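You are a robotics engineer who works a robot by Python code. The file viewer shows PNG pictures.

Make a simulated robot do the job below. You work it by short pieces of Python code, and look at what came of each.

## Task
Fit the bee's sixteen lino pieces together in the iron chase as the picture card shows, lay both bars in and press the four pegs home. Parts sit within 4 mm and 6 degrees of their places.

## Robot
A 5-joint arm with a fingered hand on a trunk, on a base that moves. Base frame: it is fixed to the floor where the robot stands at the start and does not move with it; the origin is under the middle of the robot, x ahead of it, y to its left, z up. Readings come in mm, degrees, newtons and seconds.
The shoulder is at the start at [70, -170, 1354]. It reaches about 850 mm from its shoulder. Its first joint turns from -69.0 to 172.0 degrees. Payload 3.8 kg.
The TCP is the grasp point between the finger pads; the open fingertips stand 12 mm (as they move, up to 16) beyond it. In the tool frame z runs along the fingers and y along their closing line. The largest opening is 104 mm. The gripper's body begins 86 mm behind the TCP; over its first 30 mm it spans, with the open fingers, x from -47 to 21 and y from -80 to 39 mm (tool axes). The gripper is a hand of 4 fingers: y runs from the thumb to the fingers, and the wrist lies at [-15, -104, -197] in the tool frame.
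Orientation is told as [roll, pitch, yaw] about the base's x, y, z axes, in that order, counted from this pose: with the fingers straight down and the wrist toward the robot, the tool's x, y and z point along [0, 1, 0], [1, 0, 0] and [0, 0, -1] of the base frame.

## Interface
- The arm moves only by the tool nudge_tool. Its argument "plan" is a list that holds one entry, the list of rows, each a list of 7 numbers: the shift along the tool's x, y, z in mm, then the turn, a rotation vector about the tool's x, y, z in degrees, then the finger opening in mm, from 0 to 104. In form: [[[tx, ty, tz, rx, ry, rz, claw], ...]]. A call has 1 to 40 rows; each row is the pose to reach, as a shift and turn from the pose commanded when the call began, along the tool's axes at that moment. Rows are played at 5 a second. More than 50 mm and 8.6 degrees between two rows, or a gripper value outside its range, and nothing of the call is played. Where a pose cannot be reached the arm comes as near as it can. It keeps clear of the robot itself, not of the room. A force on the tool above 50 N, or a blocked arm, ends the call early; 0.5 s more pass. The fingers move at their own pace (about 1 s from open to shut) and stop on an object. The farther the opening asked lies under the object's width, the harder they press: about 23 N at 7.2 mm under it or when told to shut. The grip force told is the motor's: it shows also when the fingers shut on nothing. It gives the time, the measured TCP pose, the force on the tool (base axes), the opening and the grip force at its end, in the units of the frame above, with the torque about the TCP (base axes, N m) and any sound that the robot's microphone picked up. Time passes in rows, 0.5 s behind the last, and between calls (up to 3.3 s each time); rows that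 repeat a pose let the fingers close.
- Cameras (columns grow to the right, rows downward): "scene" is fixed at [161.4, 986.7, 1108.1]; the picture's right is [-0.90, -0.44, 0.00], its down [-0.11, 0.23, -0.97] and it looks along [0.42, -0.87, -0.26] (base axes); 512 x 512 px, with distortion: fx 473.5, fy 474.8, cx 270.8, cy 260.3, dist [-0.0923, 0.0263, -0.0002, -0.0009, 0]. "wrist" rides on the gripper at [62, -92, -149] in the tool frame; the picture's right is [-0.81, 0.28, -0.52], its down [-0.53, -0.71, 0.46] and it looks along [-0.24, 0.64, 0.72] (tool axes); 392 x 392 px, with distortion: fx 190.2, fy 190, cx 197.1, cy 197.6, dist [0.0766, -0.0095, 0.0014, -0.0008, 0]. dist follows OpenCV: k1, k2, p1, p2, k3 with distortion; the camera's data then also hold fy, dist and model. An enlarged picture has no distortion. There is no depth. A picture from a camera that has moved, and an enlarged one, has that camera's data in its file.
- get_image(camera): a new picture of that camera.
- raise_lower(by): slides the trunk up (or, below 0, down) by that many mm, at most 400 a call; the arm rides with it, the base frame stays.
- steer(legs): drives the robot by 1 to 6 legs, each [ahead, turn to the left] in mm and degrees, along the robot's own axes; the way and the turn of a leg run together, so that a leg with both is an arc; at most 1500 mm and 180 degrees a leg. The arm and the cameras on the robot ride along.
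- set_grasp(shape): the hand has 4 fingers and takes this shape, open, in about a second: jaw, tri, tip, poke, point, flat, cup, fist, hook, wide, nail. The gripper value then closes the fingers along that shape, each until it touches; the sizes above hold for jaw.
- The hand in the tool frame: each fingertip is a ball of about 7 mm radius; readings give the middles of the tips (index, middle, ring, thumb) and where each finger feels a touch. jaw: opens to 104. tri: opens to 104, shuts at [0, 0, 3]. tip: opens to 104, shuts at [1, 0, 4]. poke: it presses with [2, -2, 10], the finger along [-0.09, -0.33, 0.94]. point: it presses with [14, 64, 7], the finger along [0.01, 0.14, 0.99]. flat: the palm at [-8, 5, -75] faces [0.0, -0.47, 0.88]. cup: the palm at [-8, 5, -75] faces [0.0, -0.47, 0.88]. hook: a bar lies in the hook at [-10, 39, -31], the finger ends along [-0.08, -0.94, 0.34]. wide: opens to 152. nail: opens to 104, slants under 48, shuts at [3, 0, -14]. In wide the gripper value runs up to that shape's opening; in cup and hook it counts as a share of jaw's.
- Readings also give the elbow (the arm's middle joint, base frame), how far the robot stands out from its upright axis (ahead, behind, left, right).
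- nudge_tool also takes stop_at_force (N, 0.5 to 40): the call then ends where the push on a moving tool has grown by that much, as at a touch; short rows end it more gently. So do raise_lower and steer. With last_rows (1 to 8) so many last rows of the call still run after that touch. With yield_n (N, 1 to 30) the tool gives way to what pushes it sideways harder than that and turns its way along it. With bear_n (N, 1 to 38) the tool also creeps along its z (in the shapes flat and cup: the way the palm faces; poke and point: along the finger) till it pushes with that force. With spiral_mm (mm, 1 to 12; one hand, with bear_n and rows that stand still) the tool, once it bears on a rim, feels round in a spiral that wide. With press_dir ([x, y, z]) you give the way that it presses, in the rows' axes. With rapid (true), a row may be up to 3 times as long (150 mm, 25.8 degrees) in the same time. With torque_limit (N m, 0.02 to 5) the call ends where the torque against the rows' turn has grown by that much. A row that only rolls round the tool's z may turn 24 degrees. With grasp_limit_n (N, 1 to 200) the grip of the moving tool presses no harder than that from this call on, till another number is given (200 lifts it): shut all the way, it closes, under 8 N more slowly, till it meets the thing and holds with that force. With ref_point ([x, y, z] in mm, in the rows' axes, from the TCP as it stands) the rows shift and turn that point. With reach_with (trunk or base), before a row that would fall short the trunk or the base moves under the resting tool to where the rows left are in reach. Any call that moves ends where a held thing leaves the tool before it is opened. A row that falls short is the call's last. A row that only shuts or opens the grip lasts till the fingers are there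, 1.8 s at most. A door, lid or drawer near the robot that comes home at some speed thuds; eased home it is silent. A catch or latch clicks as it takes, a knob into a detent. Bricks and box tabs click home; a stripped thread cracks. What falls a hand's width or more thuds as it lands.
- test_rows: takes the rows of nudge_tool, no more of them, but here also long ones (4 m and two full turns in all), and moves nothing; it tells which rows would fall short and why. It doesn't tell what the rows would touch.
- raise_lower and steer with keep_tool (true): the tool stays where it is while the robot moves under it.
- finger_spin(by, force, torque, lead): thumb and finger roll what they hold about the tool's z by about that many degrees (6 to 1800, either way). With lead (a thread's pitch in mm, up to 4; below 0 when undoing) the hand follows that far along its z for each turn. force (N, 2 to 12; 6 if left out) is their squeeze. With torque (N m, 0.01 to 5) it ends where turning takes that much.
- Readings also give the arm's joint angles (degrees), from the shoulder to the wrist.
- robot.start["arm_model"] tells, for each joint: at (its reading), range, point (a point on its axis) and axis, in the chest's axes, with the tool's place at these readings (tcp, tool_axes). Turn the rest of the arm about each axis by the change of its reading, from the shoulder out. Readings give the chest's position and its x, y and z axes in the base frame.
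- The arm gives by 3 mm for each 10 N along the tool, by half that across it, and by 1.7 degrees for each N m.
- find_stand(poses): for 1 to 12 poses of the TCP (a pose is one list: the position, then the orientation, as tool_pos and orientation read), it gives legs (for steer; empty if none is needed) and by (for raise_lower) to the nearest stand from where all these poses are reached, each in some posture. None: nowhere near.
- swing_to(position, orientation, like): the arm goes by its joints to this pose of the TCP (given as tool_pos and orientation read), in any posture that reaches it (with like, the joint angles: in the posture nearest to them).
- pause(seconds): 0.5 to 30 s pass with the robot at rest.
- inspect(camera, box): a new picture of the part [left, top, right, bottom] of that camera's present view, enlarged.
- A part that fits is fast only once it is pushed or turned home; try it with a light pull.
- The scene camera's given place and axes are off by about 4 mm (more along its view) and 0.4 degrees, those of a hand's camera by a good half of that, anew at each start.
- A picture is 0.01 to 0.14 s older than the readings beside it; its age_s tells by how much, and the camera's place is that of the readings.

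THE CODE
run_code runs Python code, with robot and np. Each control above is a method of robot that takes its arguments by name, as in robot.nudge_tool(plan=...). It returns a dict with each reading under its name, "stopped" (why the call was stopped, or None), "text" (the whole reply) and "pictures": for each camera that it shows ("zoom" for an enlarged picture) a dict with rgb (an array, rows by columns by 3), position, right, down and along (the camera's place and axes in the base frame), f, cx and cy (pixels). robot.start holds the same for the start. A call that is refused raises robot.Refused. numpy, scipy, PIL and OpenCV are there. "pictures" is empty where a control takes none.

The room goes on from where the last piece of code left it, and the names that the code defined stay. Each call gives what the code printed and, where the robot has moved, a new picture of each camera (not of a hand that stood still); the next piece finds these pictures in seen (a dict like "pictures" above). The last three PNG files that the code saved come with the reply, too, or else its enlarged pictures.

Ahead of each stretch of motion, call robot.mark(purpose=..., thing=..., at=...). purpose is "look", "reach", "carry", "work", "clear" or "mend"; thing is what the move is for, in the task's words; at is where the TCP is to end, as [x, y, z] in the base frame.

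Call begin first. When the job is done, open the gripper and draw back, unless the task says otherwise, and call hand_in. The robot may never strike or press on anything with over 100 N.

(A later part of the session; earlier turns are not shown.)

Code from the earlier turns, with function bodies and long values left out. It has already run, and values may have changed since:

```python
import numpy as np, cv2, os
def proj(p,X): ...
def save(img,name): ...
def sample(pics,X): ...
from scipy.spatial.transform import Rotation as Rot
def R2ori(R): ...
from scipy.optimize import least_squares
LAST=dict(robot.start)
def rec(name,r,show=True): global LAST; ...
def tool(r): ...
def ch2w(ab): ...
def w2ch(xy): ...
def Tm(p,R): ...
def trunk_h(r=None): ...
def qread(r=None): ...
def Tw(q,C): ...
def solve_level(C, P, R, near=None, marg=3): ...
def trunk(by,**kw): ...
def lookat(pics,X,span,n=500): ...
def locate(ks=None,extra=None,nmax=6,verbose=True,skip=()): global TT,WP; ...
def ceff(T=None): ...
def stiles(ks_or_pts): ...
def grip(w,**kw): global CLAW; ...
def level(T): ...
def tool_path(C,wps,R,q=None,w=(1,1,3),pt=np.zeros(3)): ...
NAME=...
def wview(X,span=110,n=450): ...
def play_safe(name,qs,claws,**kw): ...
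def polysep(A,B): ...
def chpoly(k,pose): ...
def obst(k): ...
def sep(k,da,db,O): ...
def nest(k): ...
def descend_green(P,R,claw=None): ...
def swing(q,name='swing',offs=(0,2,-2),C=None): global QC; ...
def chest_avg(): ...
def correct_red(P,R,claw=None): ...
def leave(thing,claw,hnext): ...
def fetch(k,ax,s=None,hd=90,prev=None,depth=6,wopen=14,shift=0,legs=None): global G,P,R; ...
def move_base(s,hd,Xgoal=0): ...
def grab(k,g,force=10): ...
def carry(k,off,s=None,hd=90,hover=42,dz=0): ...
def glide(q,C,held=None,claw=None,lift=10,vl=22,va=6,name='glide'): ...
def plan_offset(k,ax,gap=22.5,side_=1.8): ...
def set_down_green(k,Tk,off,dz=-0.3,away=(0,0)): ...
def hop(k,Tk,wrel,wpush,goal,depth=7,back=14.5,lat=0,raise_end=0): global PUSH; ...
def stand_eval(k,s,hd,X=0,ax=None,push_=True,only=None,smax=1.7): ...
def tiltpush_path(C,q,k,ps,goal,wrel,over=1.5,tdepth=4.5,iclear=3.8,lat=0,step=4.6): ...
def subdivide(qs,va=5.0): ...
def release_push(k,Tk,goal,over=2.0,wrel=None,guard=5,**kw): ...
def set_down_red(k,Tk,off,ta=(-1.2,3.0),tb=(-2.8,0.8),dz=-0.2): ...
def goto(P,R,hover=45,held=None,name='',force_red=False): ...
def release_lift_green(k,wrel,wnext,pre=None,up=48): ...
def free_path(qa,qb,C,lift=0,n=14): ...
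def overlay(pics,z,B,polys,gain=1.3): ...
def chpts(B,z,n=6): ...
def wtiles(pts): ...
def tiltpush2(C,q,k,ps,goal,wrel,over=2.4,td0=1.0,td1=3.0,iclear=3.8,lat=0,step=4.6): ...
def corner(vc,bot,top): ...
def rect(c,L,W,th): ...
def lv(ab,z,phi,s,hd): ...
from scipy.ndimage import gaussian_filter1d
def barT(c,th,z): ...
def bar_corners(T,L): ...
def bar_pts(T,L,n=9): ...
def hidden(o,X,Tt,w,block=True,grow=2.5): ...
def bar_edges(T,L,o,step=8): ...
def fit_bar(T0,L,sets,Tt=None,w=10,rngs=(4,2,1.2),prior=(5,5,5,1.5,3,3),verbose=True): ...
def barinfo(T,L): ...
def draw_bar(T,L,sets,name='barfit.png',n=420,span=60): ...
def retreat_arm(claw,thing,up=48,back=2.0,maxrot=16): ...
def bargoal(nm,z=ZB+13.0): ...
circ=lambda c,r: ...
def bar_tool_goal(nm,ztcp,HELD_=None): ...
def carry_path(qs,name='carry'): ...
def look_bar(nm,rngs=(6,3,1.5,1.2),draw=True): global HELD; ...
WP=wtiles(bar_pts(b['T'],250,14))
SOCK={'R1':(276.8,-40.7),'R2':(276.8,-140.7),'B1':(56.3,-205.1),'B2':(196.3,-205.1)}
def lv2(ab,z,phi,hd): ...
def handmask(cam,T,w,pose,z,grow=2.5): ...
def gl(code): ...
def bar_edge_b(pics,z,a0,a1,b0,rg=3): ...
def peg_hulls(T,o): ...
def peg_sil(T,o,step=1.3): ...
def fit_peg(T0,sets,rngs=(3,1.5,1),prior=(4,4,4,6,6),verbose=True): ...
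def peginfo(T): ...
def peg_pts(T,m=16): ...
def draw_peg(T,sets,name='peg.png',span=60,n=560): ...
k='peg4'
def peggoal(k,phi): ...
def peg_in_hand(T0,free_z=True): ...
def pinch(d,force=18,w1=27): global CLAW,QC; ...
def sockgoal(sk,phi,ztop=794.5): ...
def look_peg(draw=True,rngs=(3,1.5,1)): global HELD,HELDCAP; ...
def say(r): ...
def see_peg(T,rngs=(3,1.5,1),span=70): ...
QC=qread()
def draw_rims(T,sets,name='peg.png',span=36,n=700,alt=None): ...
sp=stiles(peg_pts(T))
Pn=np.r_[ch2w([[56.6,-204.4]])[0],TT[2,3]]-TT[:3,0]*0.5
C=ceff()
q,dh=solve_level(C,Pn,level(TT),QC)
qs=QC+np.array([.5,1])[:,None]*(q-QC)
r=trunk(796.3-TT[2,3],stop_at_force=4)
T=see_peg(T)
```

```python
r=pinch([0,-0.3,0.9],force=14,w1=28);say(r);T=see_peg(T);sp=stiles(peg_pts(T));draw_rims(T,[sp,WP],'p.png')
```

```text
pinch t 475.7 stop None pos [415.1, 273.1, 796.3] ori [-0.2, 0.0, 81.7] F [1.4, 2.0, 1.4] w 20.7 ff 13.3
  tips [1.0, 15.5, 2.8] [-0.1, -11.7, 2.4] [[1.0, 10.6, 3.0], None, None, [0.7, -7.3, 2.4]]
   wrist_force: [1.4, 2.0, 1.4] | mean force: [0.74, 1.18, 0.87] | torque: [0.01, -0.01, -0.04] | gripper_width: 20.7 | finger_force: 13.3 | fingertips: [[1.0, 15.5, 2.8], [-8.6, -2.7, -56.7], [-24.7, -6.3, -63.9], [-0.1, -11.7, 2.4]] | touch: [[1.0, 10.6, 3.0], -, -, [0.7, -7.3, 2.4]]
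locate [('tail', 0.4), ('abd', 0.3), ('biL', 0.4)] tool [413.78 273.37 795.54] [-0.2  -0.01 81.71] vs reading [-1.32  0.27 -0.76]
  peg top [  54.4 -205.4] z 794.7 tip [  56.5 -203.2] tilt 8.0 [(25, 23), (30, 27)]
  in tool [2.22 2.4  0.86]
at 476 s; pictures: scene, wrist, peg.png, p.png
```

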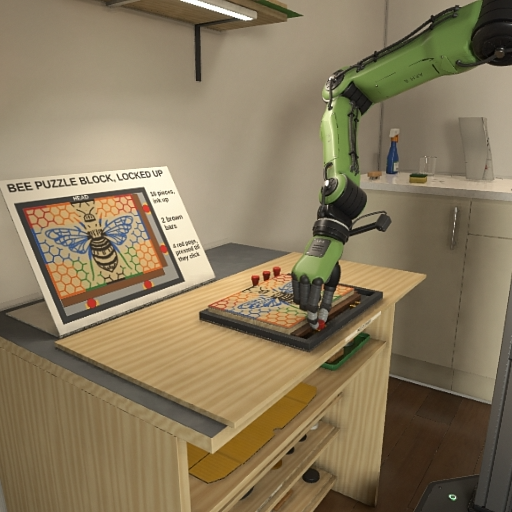

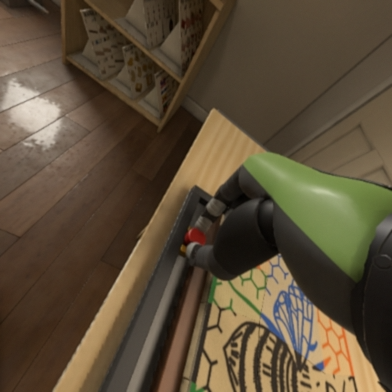

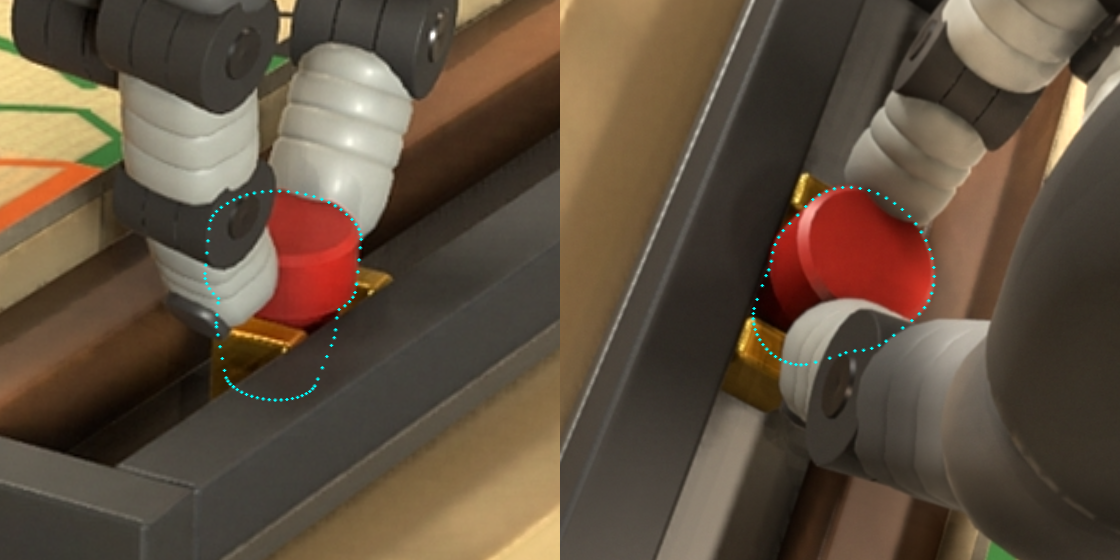

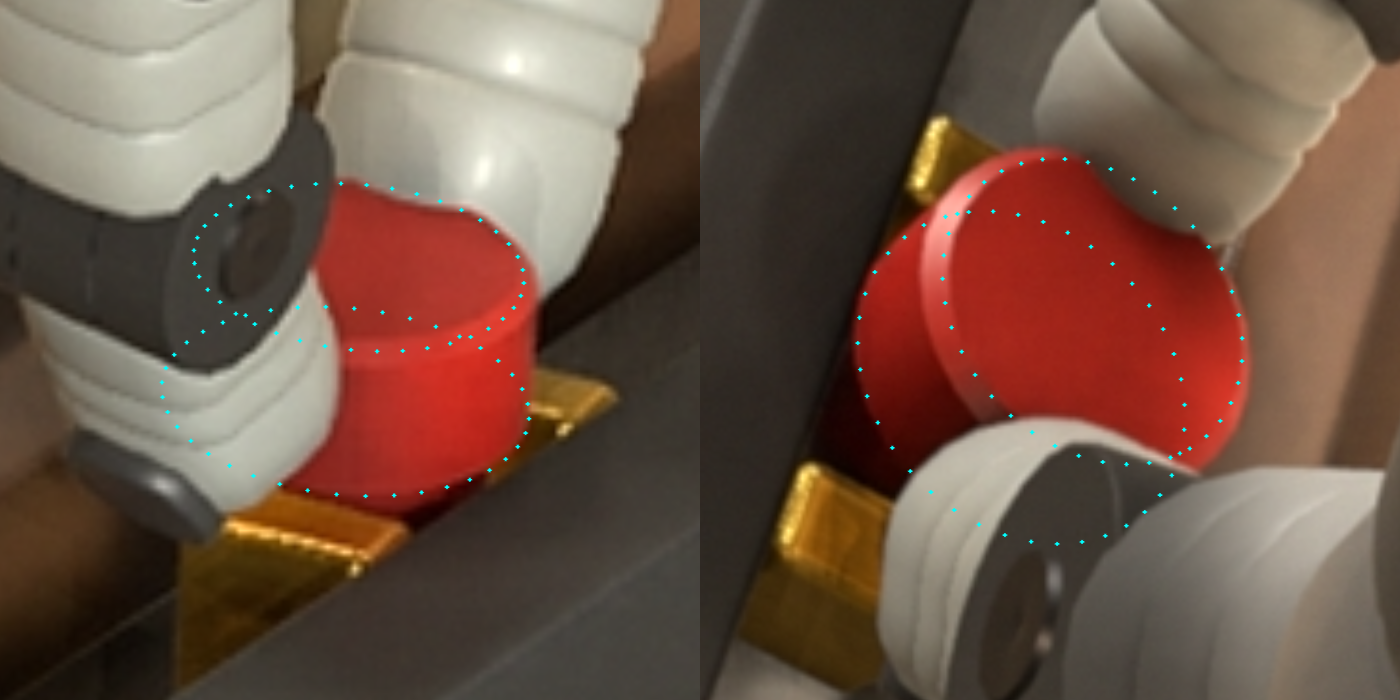

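```python
d=np.array([-2.2,-2.6,0.0])
r=rec('right',robot.nudge_tool(plan=[[[*map(float,d*s),0,0,0,0] for s in (.4,.8,1,1,1)]],stop_at_force=12,grasp_limit_n=20));QC=qread();say(r)
T=see_peg(T);sp=stiles(peg_pts(T));draw_rims(T,[sp,WP],'p.png');print(w2ch(TT[:2,3]))
```

```text
right t 476.8 stop None pos [415.6, 272.9, 795.9] ori [-0.1, -0.1, 81.7] F [-0.2, -0.5, 4.3] w 19.6 ff 20.4
   wrist_force: [-0.2, -0.5, 4.3] | mean force: [0.25, -0.15, 4.0] | torque: [0.0, 0.02, -0.02] | gripper_width: 19.6 | finger_force: 20.4 | fingertips: [[6.7, 14.9, 4.2], [-7.4, -1.8, -58.3], [-25.4, -4.0, -66.3], [1.0, -11.6, 2.1]] | touch: [[5.5, 11.1, 4.0], -, -, [0.7, -6.8, 2.7]]
locate [('tail', 0.4), ('abd', 0.8), ('biL', 0.4)] tool [414.14 273.25 795.67] [-0.01 -0.09 81.67] vs reading [-1.46  0.35 -0.23]
  peg top [  54.7 -206.8] z 794.6 tip [  56.7 -204.6] tilt 7.8 [(21, 19), (25, 22)]
  in tool [4.01 2.18 1.05]
[[  56.82 -202.8 ]]
at 477 s; pictures: scene, wrist, peg.png, p.png
```

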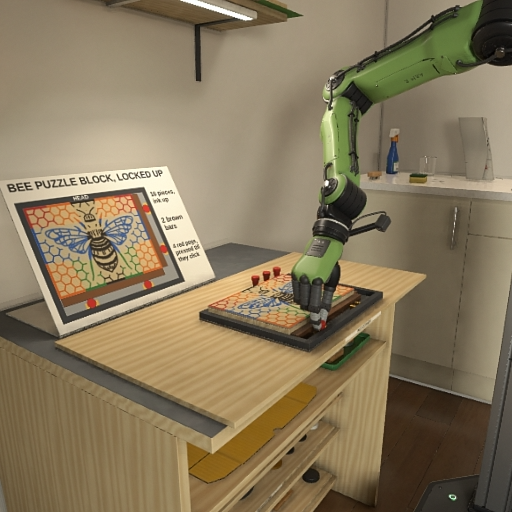

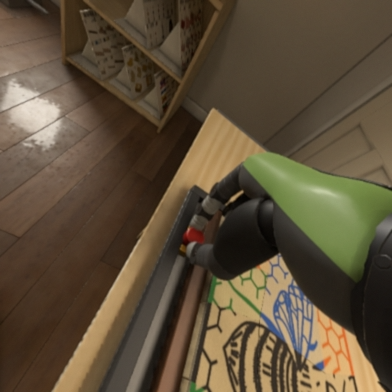

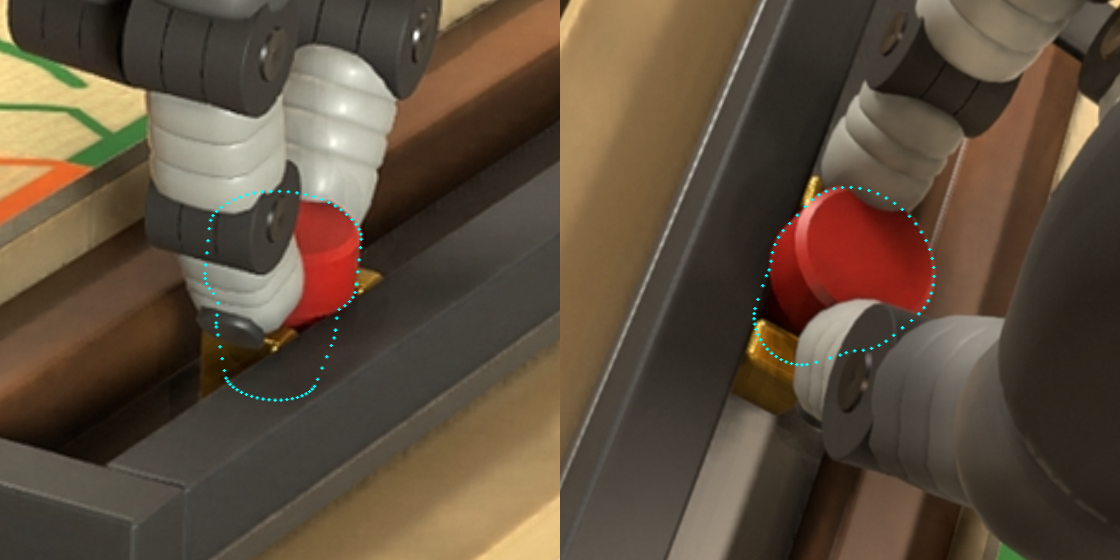

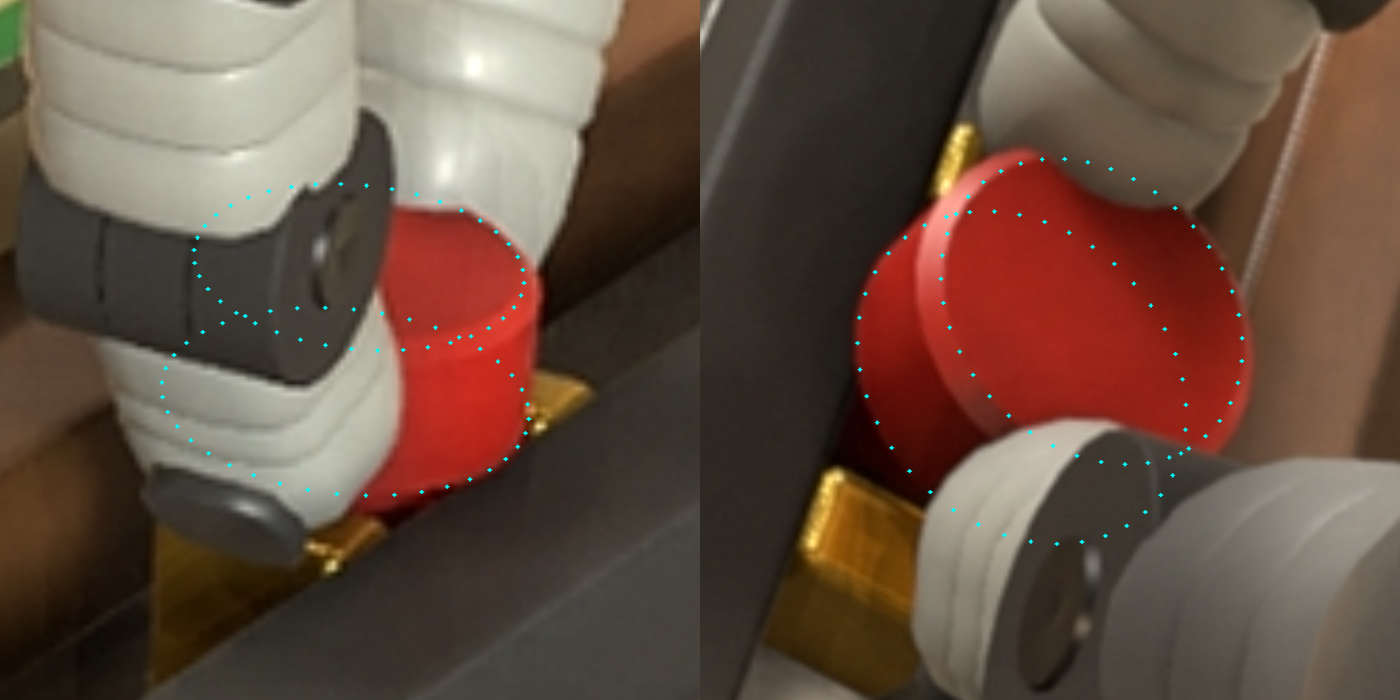

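```python
dA=np.r_[ch2w([[1,0]])[0]-ch2w([[0,0]])[0],0];dB3=np.r_[ch2w([[0,1]])[0]-ch2w([[0,0]])[0],0]
C=ceff();D=dA*3.0+dB3*2.5+[0,0,1.0];qs=tool_path(C,[TT[:3,3]+D*s for s in (.3,.65,.9,1,1)],level(TT),w=(1,1,1));print(R2ori(Tw(qs[-1],C)[:3,:3]))
r=play_safe('right',qs,0,stop_at_force=12,grasp_limit_n=11);say(r)
T=see_peg(T);sp=stiles(peg_pts(T));draw_rims(T,[sp,WP],'p.png');print(w2ch(TT[:2,3]))
```

```text
[-0.12  1.05 81.68]
  band centre -2.025
right t 478.3 stop None pos [417.2, 270.5, 794.8] ori [0.0, 1.3, 81.7] F [1.3, 4.2, 0.1] w 19.3 ff 11.3
  dq [-0.21  0.53 -0.09  0.4   0.51]
  !! heard: pop
   wrist_force: [1.3, 4.2, 0.1] | torque: [0.06, -0.02, 0.0] | gripper_width: 19.3 | finger_force: 11.3 | fingertips: [[-0.1, 16.0, 3.4], [-7.4, -1.8, -58.3], [-25.4, -4.0, -66.3], [4.2, -11.6, 2.1]] | touch: [[1.3, 13.1, 4.3], -, -, [3.2, -6.1, 2.0]] | heard: pop
locate [('tail', 1.0), ('abd', 0.4), ('biL', 0.5), ('thor', 0.2)] tool [416.21 270.44 796.54] [ 0.03  1.25 81.75] vs reading [-0.99 -0.06  1.74]
  peg top [  55.4 -203.5] z 795.0 tip [  57.5 -201.6] tilt 7.4 [(27, 24), (30, 25)]
  in tool [3.12 3.95 1.49]
[[  59.28 -200.33]]
at 478 s; pictures: scene, wrist, peg.png, p.png
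```

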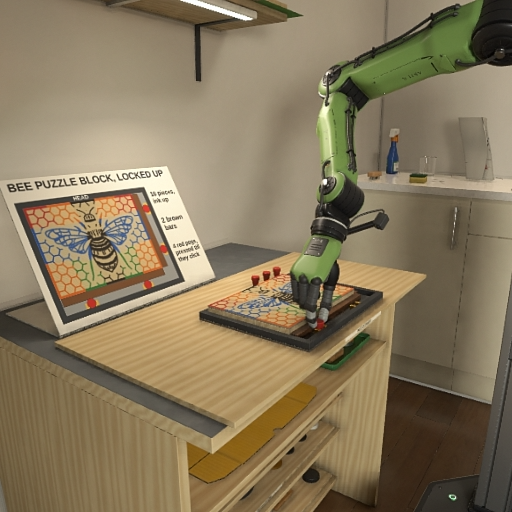

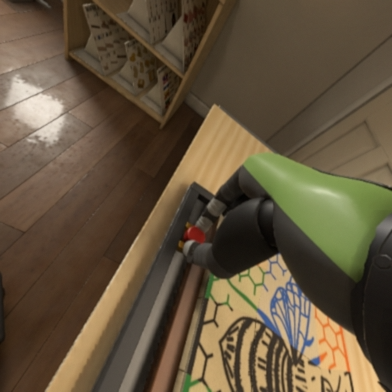

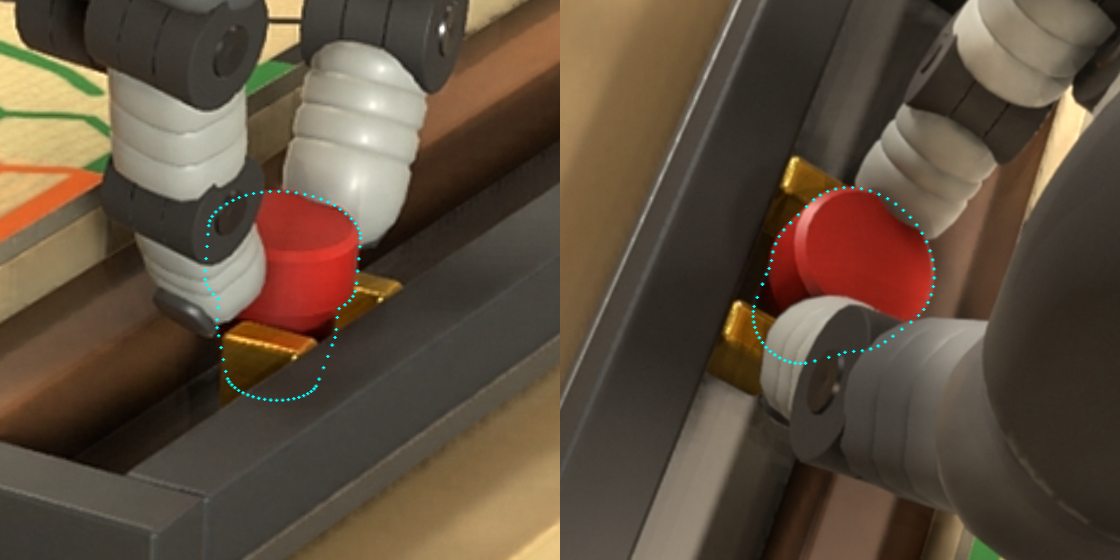

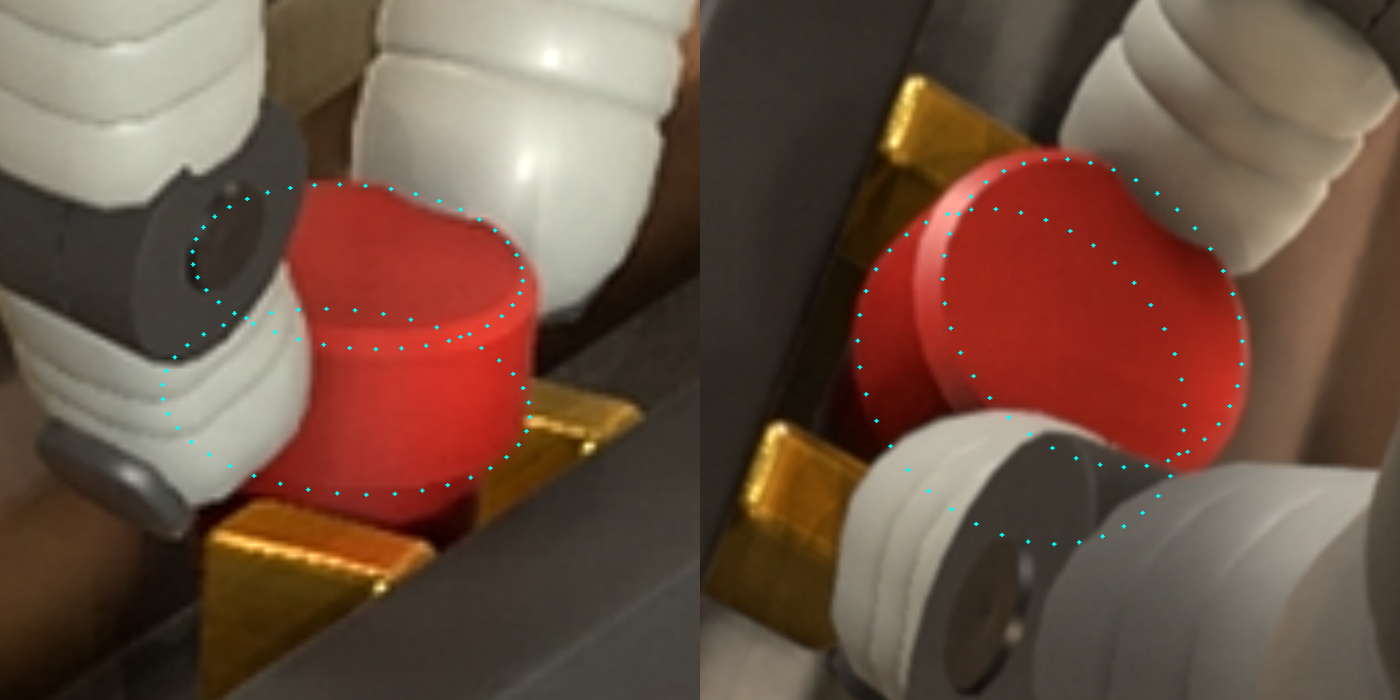

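```python
C=ceff();Pn=np.r_[ch2w([[56.4,-204.0]])[0],796.0]
qs=tool_path(C,[TT[:3,3]+(Pn-TT[:3,3])*s for s in (.1,.55,.9,1)],level(TT),w=(1,1,1));print(R2ori(Tw(qs[-1],C)[:3,:3]))
r=play_safe('open+centre',np.r_[[QC],qs],29);say(r)
def peg_obs(T,pics,rg):
    o=np.array(pics[0]['position']);obs=[];p,n=peg_sil(T,o);X=p@T[:3,:3].T+T[:3,3];s=np.arange(-rg-1,rg+1.01,.1);idx=np.arange(10,len(s)-10)
    isred=lambda im:(im[...,0]>2.0*im[...,1])&(im[...,0]>35)&(im[...,1]<1.6*im[...,2]+8)
    im=sample(pics,(X[:,None]+n[:,None]*s[None,:,None]).reshape(-1,3)).reshape(len(X),len(s),3).astype(float);red=isred(im)
    g=np.linalg.norm(gaussian_filter1d(im,2,axis=1,order=1),axis=2)
    for m in range(len(X)):
        if (im[m].sum(1)<1).any(): continue
        ok=red[m,idx-7]&~red[m,idx+7]
        if not ok.any(): continue
        gg=g[m,idx]*ok;i=idx[gg.argmax()]
        if g[m,i]>1.0 and g[m,i]>=g[m,i-1] and g[m,i]>=g[m,i+1]: obs.append((p[m],n[m],n[m]@X[m]+s[i],0))
    ol=(o-T[:3,3])@T[:3,:3];az=np.arctan2(ol[1],ol[0]);th=az+np.radians(np.arange(-66,67,6))
    for kind,(d_,r_) in ((1,(0.5,9.0)),(2,(8,9.5))):
        p=np.c_[r_*np.cos(th),r_*np.sin(th),np.full(len(th),-d_)];X=p@T[:3,:3].T+T[:3,3];e=np.c_[-np.sin(th),np.cos(th),0*th]@T[:3,:3].T
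        n=np.cross(e,X-o);n/=np.linalg.norm(n,axis=1)[:,None];n*=-np.sign(n@T[:3,2])[:,None]
        im=sample(pics,(X[:,None,None]+n[:,None,None]*s[None,:,None,None]+e[:,None,None]*np.array([-.5,0,.5])[None,None,:,None]).reshape(-1,3)).reshape(len(X),len(s),3,3).astype(float).mean(2)
        I=gaussian_filter1d(im.sum(2),2,axis=1);rd=(im[...,0]>1.55*im[...,1])&(im[...,1]<1.5*im[...,2]+8)
        for m in range(len(X)):
            if kind==1: v=I[m,idx]-np.maximum(I[m,idx-10],I[m,np.minimum(idx+10,len(s)-1)])*.6-np.minimum(I[m,idx-10],I[m,np.minimum(idx+10,len(s)-1)])*.4;thr=3
            else: v=I[m,idx-4]-I[m,idx+4];thr=14
            v=v*(rd[m,idx-10]&rd[m,idx+(9 if kind==1 else 5)]);j=v.argmax()
            if v[j]>thr and 0<j<len(idx)-1 and v[j-1]>0 and v[j+1]>0: obs.append((p[m],n[m],n[m]@X[m]+s[idx[j]],kind))
    return obs
def fit_peg(T0,sets,rngs=(3,1.5,1),prior=(4,4,4,12,12),verbose=True):
    mk=lambda x:T0@Tm(x[:3],Rot.from_rotvec([x[3],x[4],0],degrees=True).as_matrix());x=np.zeros(5)
    for rg in rngs:
        obs=[o_+(si,) for si,pics in enumerate(sets) for o_ in peg_obs(mk(x),pics,rg)]
        if len(obs)<6: print('  few edges');return T0
        P_=np.array([o_[0] for o_ in obs]);N_=np.array([o_[1] for o_ in obs]);D_=np.array([o_[2] for o_ in obs])
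        def f(x):
            T=mk(x);return np.r_[(((P_@T[:3,:3].T+T[:3,3])*N_).sum(1)-D_)/.25,x/np.array(prior)*1.5]
        def rho(z):
            r=np.empty((3,len(z)));c=1.44;r[0]=c*np.log1p(z/c);r[1]=1/(1+z/c);r[2]=-r[1]**2/c;r[:,-5:]=np.array([z[-5:],np.ones(5),np.zeros(5)]);return r
        best=None
        for sh in np.r_[np.zeros((1,5)),np.diag([1,1,1,5,5]),-np.diag([1,1,1,5,5])]:
            s_=least_squares(f,x+sh*rg*.4*(np.array(prior)>.1),loss=rho)
            if best is None or s_.cost<best.cost-1e-3: best=s_
        x=best.x
    T=mk(x);res=best.fun[:len(obs)]*.25;S=np.array([o_[4]*3+o_[3] for o_ in obs])
    if verbose: print('  peg',peginfo(T),[(int((S==si).sum()),int((np.abs(res[S==si])<.35).sum())) for si in range(3*len(sets))])
    return T
def see_peg(T,rngs=(3,1.5,1,1),span=44):
    global SP
    locate(extra=peg_pts(T));SP=stiles(peg_pts(T));T=fit_peg(T,[SP,WP],rngs=rngs,prior=(3,3,3,14,14));draw_rims(T,[SP,WP],span=span,n=600);print('  in tool',(np.linalg.inv(TT)@T)[:3,3],'TCP',w2ch(TT[:2,3])[0],TT[2,3].round(1));return T
T=see_peg(Tm(T[:3,3],np.eye(3)))
```

```text
[-0.01  0.09 81.75]
open+centre t 481.0 stop None pos [415.2, 273.5, 797.0] ori [-0.2, 0.2, 81.9] F [0.2, -0.7, -0.1] w 29.0 ff 0.0
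  dq [-0.25  0.25  0.05 -0.25  0.16]
   wrist_force: [0.2, -0.7, -0.1] | torque: [0.01, 0.0, 0.01] | gripper_width: 29.0 | finger_force: 0.0 | fingertips: [[0.0, 20.8, 4.6], [-9.1, -3.6, -46.8], [-24.9, -7.2, -56.0], [0.9, -21.6, 2.6]]
locate [('tail', 0.9), ('abd', 0.5), ('biL', 0.5), ('thor', 0.2)] tool [413.63 272.46 795.82] [-0.17  0.2  81.73] vs reading [-1.57 -1.04 -1.18]
  peg top [  56.3 -202.6] z 794.6 tip [  56.8 -202.3] tilt 1.4 [(26, 26), (14, 1), (6, 6), (39, 37), (16, 13), (8, 8)]
  in tool [-0.6   1.36  1.22] TCP [  57.68 -203.19] 795.8
at 481 s; pictures: scene, wrist, peg.png
```

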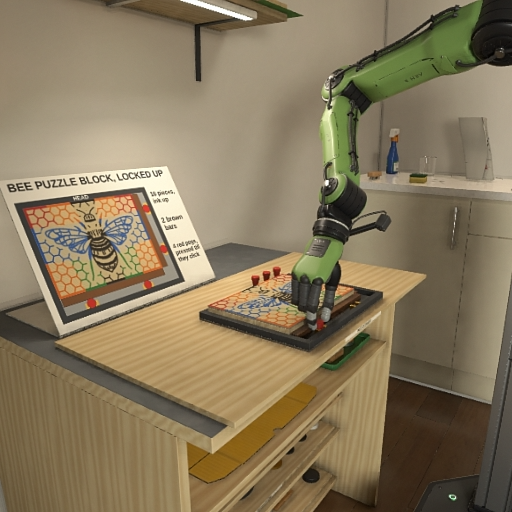

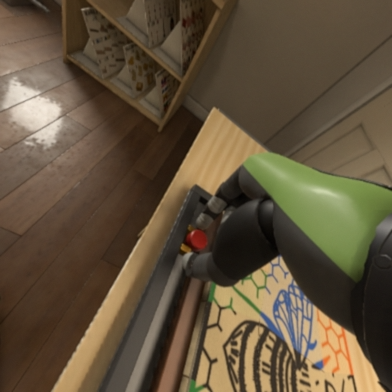

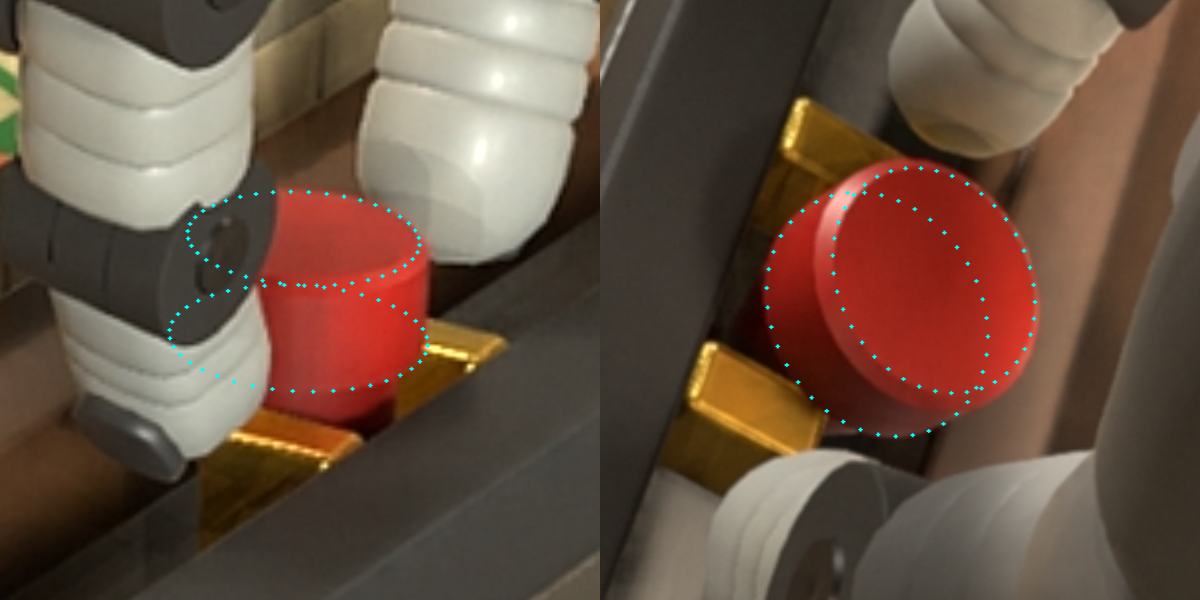

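```python
robot.mark(purpose='mend',thing=NAME[k],at=[float(v) for v in TT[:3,3]+[0,0,15]])
r=pinch([-0.8,0.8,0.2],force=14,w1=25);say(r)
r=trunk(15.5,stop_at_force=10);say(r)
T=see_peg(Tm(T[:3,3]+[0,0,15.5],np.eye(3)));HELD=np.linalg.inv(TT)@T
```

```text
pinch t 482.5 stop None pos [415.7, 272.9, 796.1] ori [-0.3, 0.2, 81.9] F [1.4, -0.5, 2.8] w 11.9 ff 14.0
  tips [0.6, 14.7, 5.0] [0.2, -14.2, 3.2] [[1.2, 9.8, 6.5], None, None, [0.0, -9.5, 2.8]]
   wrist_force: [1.4, -0.5, 2.8] | mean force: [0.1, 1.01, 1.44] | torque: [0.01, -0.02, -0.02] | gripper_width: 11.9 | finger_force: 14.0 | fingertips: [[0.6, 14.7, 5.0], [-9.4, -4.3, -49.7], [-24.6, -7.0, -57.5], [0.2, -14.2, 3.2]] | touch: [[1.2, 9.8, 6.5], -, -, [0.0, -9.5, 2.8]]
trunk 15.5 t 484.2 stop None pos [416.6, 273.1, 811.6] ori [-0.3, 0.3, 81.9] F [-0.2, -0.4, 0.0] w 10.3 ff 14.0
   wrist_force: [-0.2, -0.4, 0.0] | torque: [-0.01, 0.01, 0.0] | gripper_width: 10.3 | finger_force: 14.0 | fingertips: [[1.9, 13.2, 4.1], [-9.5, -3.6, -58.3], [-25.5, -4.2, -65.3], [0.2, -14.2, 3.2]] | touch: [[2.3, 9.1, 3.9], -, -, [-0.2, -9.5, 4.1]]
locate [('tail', 1.0), ('grL', 0.8), ('abd', 0.5), ('biL', 0.6), ('thor', 0.3)] tool [414.79 272.31 810.54] [-0.22  0.34 81.76] vs reading [-1.81 -0.79 -1.06]
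  peg top [  57.7 -203.6] z 809.6 tip [  57.9 -204. ] tilt 1.1 [(57, 50), (10, 0), (11, 10), (40, 28), (13, 13), (0, 0)]
  in tool [ 1.6  -0.01  0.9 ] TCP [  57.65 -202.01] 810.5
at 484 s; pictures: scene, wrist, peg.png
```

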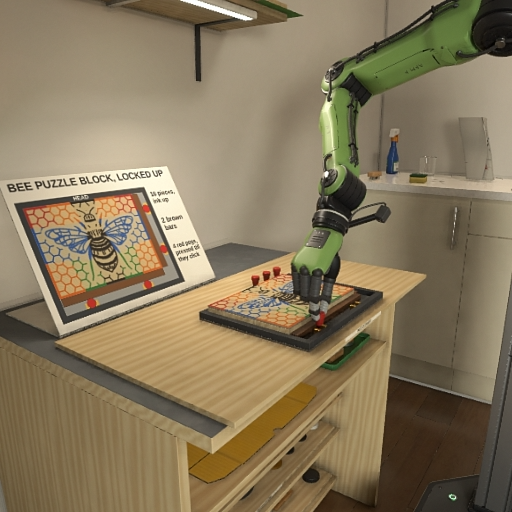

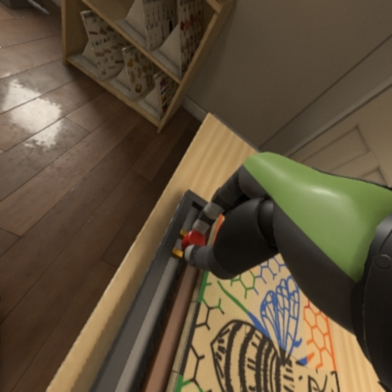

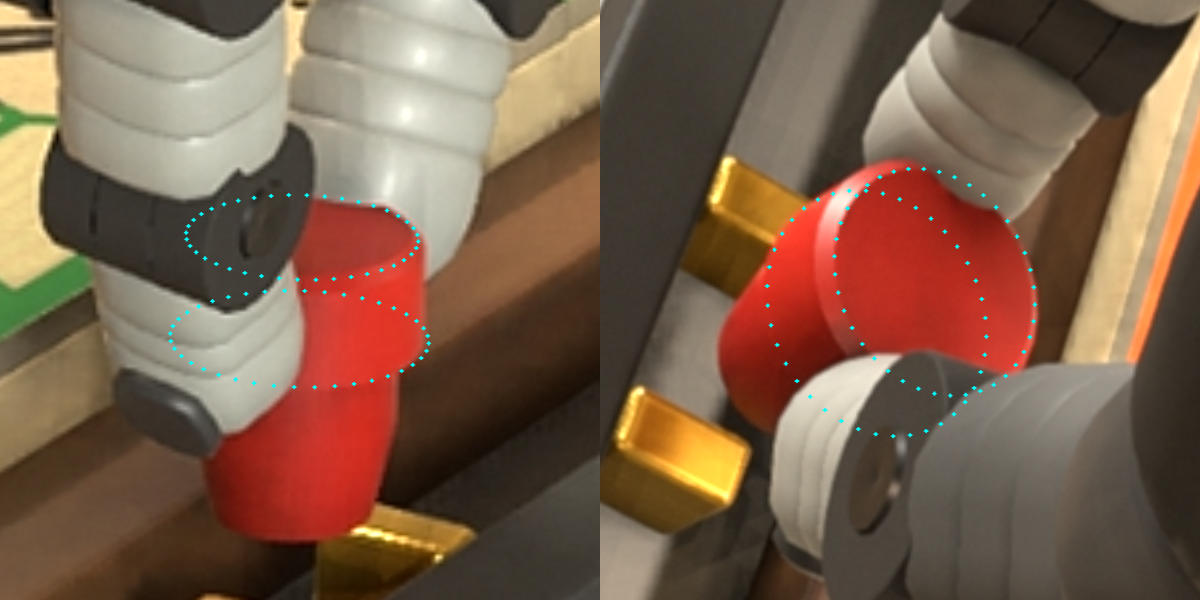

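```python
robot.mark(purpose='work',thing=NAME[k],at=[float(v) for v in np.r_[TT[:2,3],795.3]])
r=trunk(-14,stop_at_force=12);say(r);print(trunk_h())
T=see_peg(Tm(*tool(LAST))@HELD)
```

```text
trunk -14.0 t 485.6 stop None pos [415.4, 274.4, 798.1] ori [-0.1, 0.1, 81.8] F [-0.2, 0.7, 4.8] w 11.7 ff 14.2
   wrist_force: [-0.2, 0.7, 4.8] | torque: [-0.05, -0.01, -0.01] | gripper_width: 11.7 | finger_force: 14.2 | fingertips: [[0.4, 11.2, 3.8], [-8.1, -3.4, -57.4], [-25.5, -4.2, -65.3], [3.7, -12.8, 2.6]] | touch: [[0.2, 9.5, 2.6], -, -, [3.8, -8.0, 1.7]]
1288.0
locate [('tail', 0.5), ('abd', 0.7), ('biL', 0.6)] tool [414.39 273.02 798.58] [-0.08 -0.1  81.85] vs reading [-1.01 -1.38  0.48]
  peg top [  52.  -205.9] z 800.0 tip [  57.9 -201.7] tilt 19.3 [(11, 6), (10, 10), (0, 0), (18, 13), (6, 3), (1, 0)]
  in tool [ 3.32  5.08 -1.42] TCP [  57.01 -202.52] 798.6
at 486 s; pictures: scene, wrist, peg.png
```

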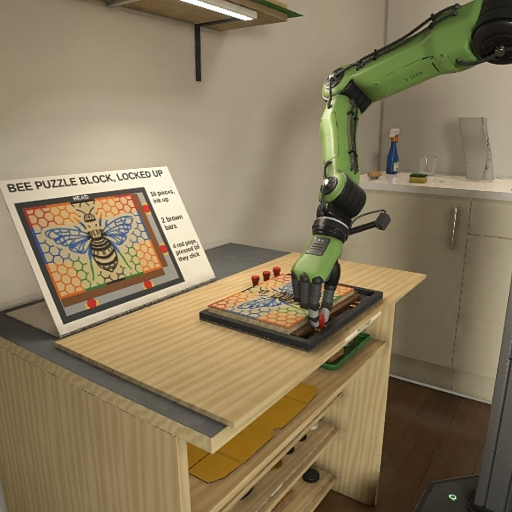

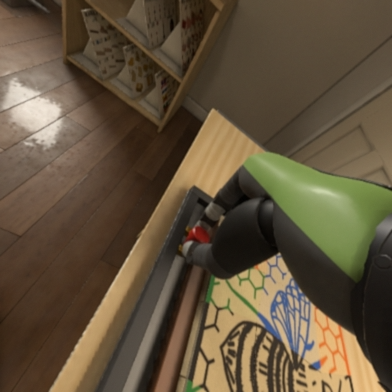

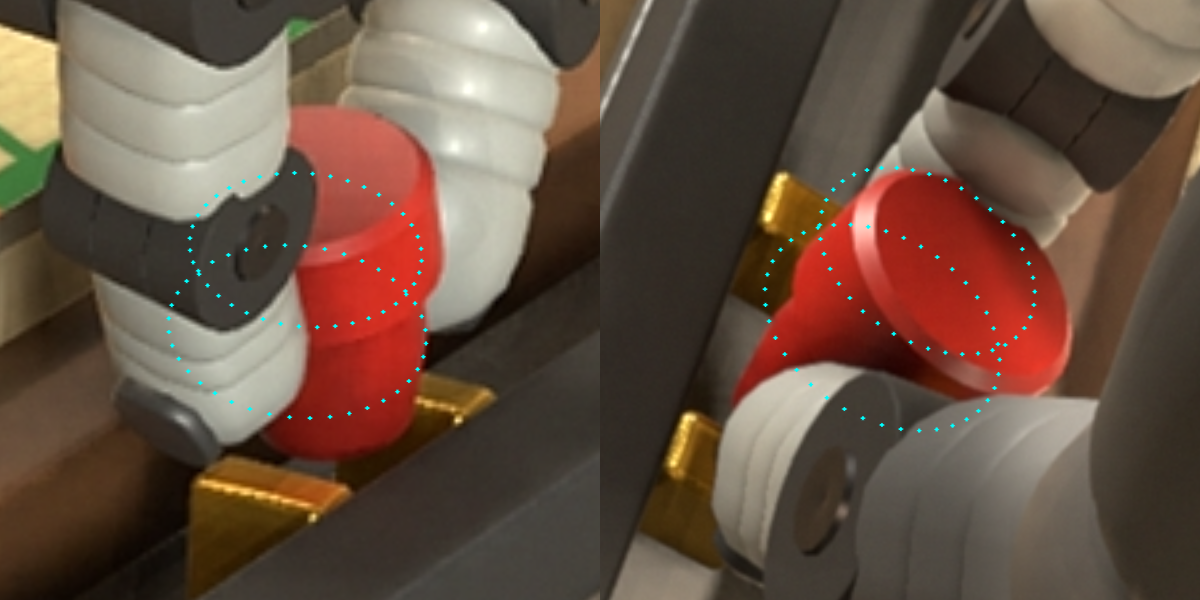

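```python
def pegT(top,tip):
    X=np.r_[ch2w([top[:2]])[0],top[2]];Y=np.r_[ch2w([tip])[0],0];h=np.linalg.norm(X[:2]-Y[:2]);z=np.r_[(X-Y)[:2],np.sqrt(484-h*h)]/22
    return Tm(X,Rot.from_rotvec(np.cross([0,0,1],z)/max(1e-6,np.hypot(*z[:2]))*np.arccos(z[2])).as_matrix())
for guess in (((52,-205,804),(60,-205)),((53,-204,805),(61,-204)),((51,-205,803),(61,-206))):
    Tq=fit_peg(pegT(*guess),[SP,WP],rngs=(3,2,1.5,1),prior=(3,3,3,14,14))
draw_rims(Tq,[SP,WP],span=50,n=700);draw_peg(Tq,[SP,WP],'p.png',span=50,n=700)
```

```text
peg top [  54.1 -204.4] z 804.6 tip [  60.7 -204.5] tilt 17.4 [(40, 37), (10, 10), (9, 9), (44, 39), (17, 17), (0, 0)]
  peg top [  54.1 -204.4] z 804.6 tip [  60.7 -204.5] tilt 17.4 [(40, 37), (10, 10), (9, 9), (44, 39), (17, 17), (0, 0)]
  peg top [  54.1 -204.4] z 804.5 tip [  60.7 -204.5] tilt 17.6 [(41, 37), (10, 10), (9, 9), (44, 39), (17, 16), (0, 0)]
at 486 s; pictures: peg.png, p.png
```

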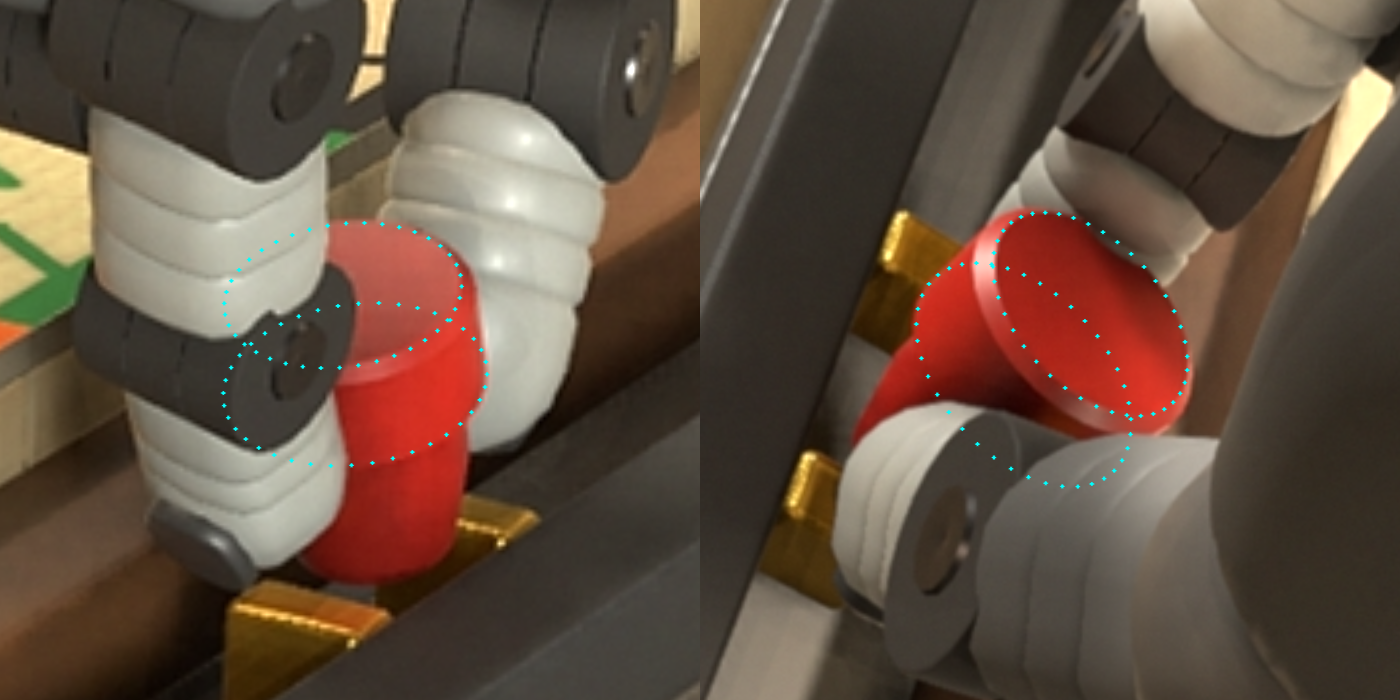

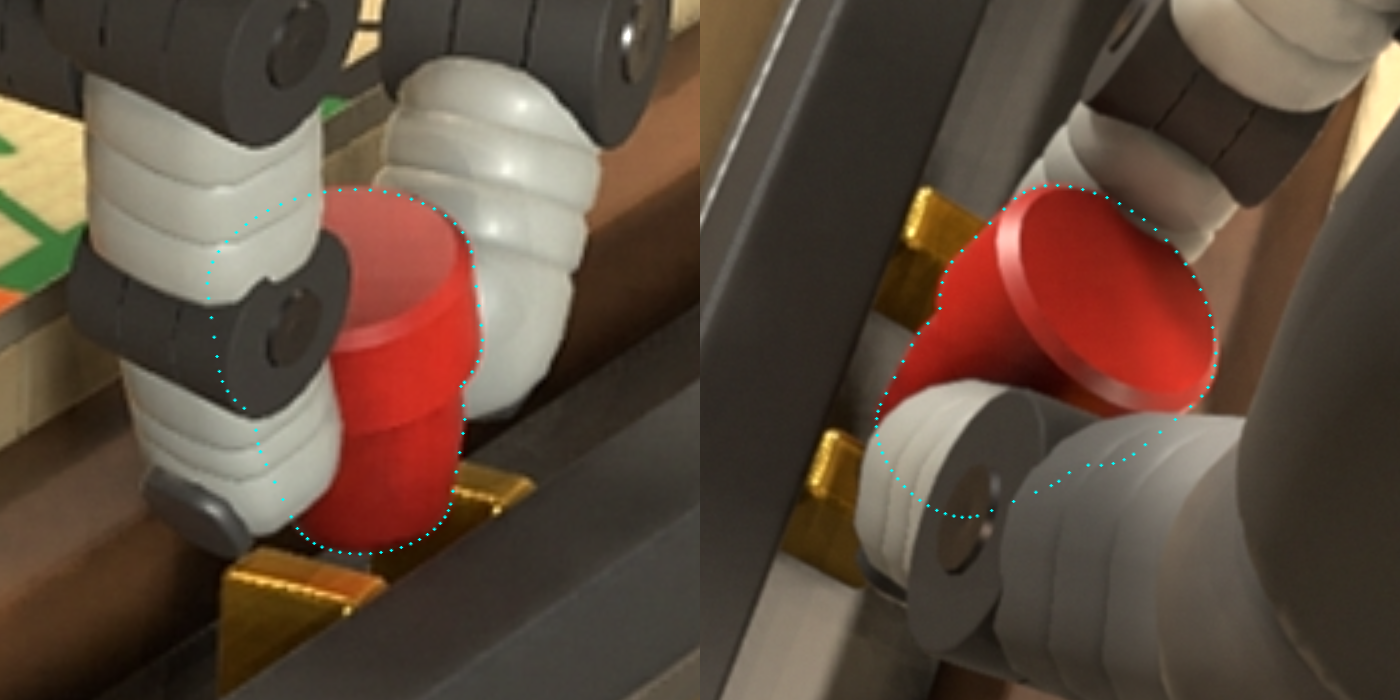

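```python
T=Tq;HELD=np.linalg.inv(TT)@T
robot.mark(purpose='mend',thing=NAME[k],at=[float(v) for v in TT[:3,3]-dA*4.5-[0,0,3]])
C=ceff();P0=TT[:3,3].copy();qs=tool_path(C,[P0+[0,0,1.5],P0-dA*2+[0,0,2.2],P0-dA*4+[0,0,2.2],P0-dA*4.6+[0,0,2.2]],level(TT),w=(1,1,1));print(R2ori(Tw(qs[-1],C)[:3,:3]))
r=play_safe('shift',qs,0);say(r)
T=see_peg(Tm(*tool(LAST))@HELD);HELD=np.linalg.inv(TT)@T
```

```text
[ 0.05 -0.6  81.83]
shift t 486.9 stop None pos [415.3, 276.7, 799.0] ori [0.1, -0.3, 81.8] F [-0.2, -0.4, -0.4] w 10.5 ff 13.8
  dq [-0.16  0.03  0.14  0.06  0.04]
   wrist_force: [-0.2, -0.4, -0.4] | torque: [-0.02, 0.02, -0.01] | gripper_width: 10.5 | finger_force: 13.8 | fingertips: [[0.0, 11.2, 3.8], [-8.1, -3.4, -57.4], [-25.5, -4.2, -65.3], [2.6, -13.2, 2.6]] | touch: [[1.1, 9.8, 2.7], -, -, [2.1, -8.4, 2.2]]
locate [('tail', 0.6), ('grL', 0.7), ('abd', 0.5), ('biL', 0.7)] tool [414.37 277.09 798.92] [ 0.11 -0.33 81.8 ] vs reading [-0.93  0.39 -0.08]
  peg top [  50.8 -204.5] z 805.0 tip [  56.9 -203.8] tilt 16.3 [(48, 43), (12, 11), (8, 8), (43, 37), (16, 15), (0, 0)]
  in tool [ 1.34  2.25 -6.02] TCP [  52.99 -203.15] 798.9
at 487 s; pictures: scene, wrist, peg.png
```

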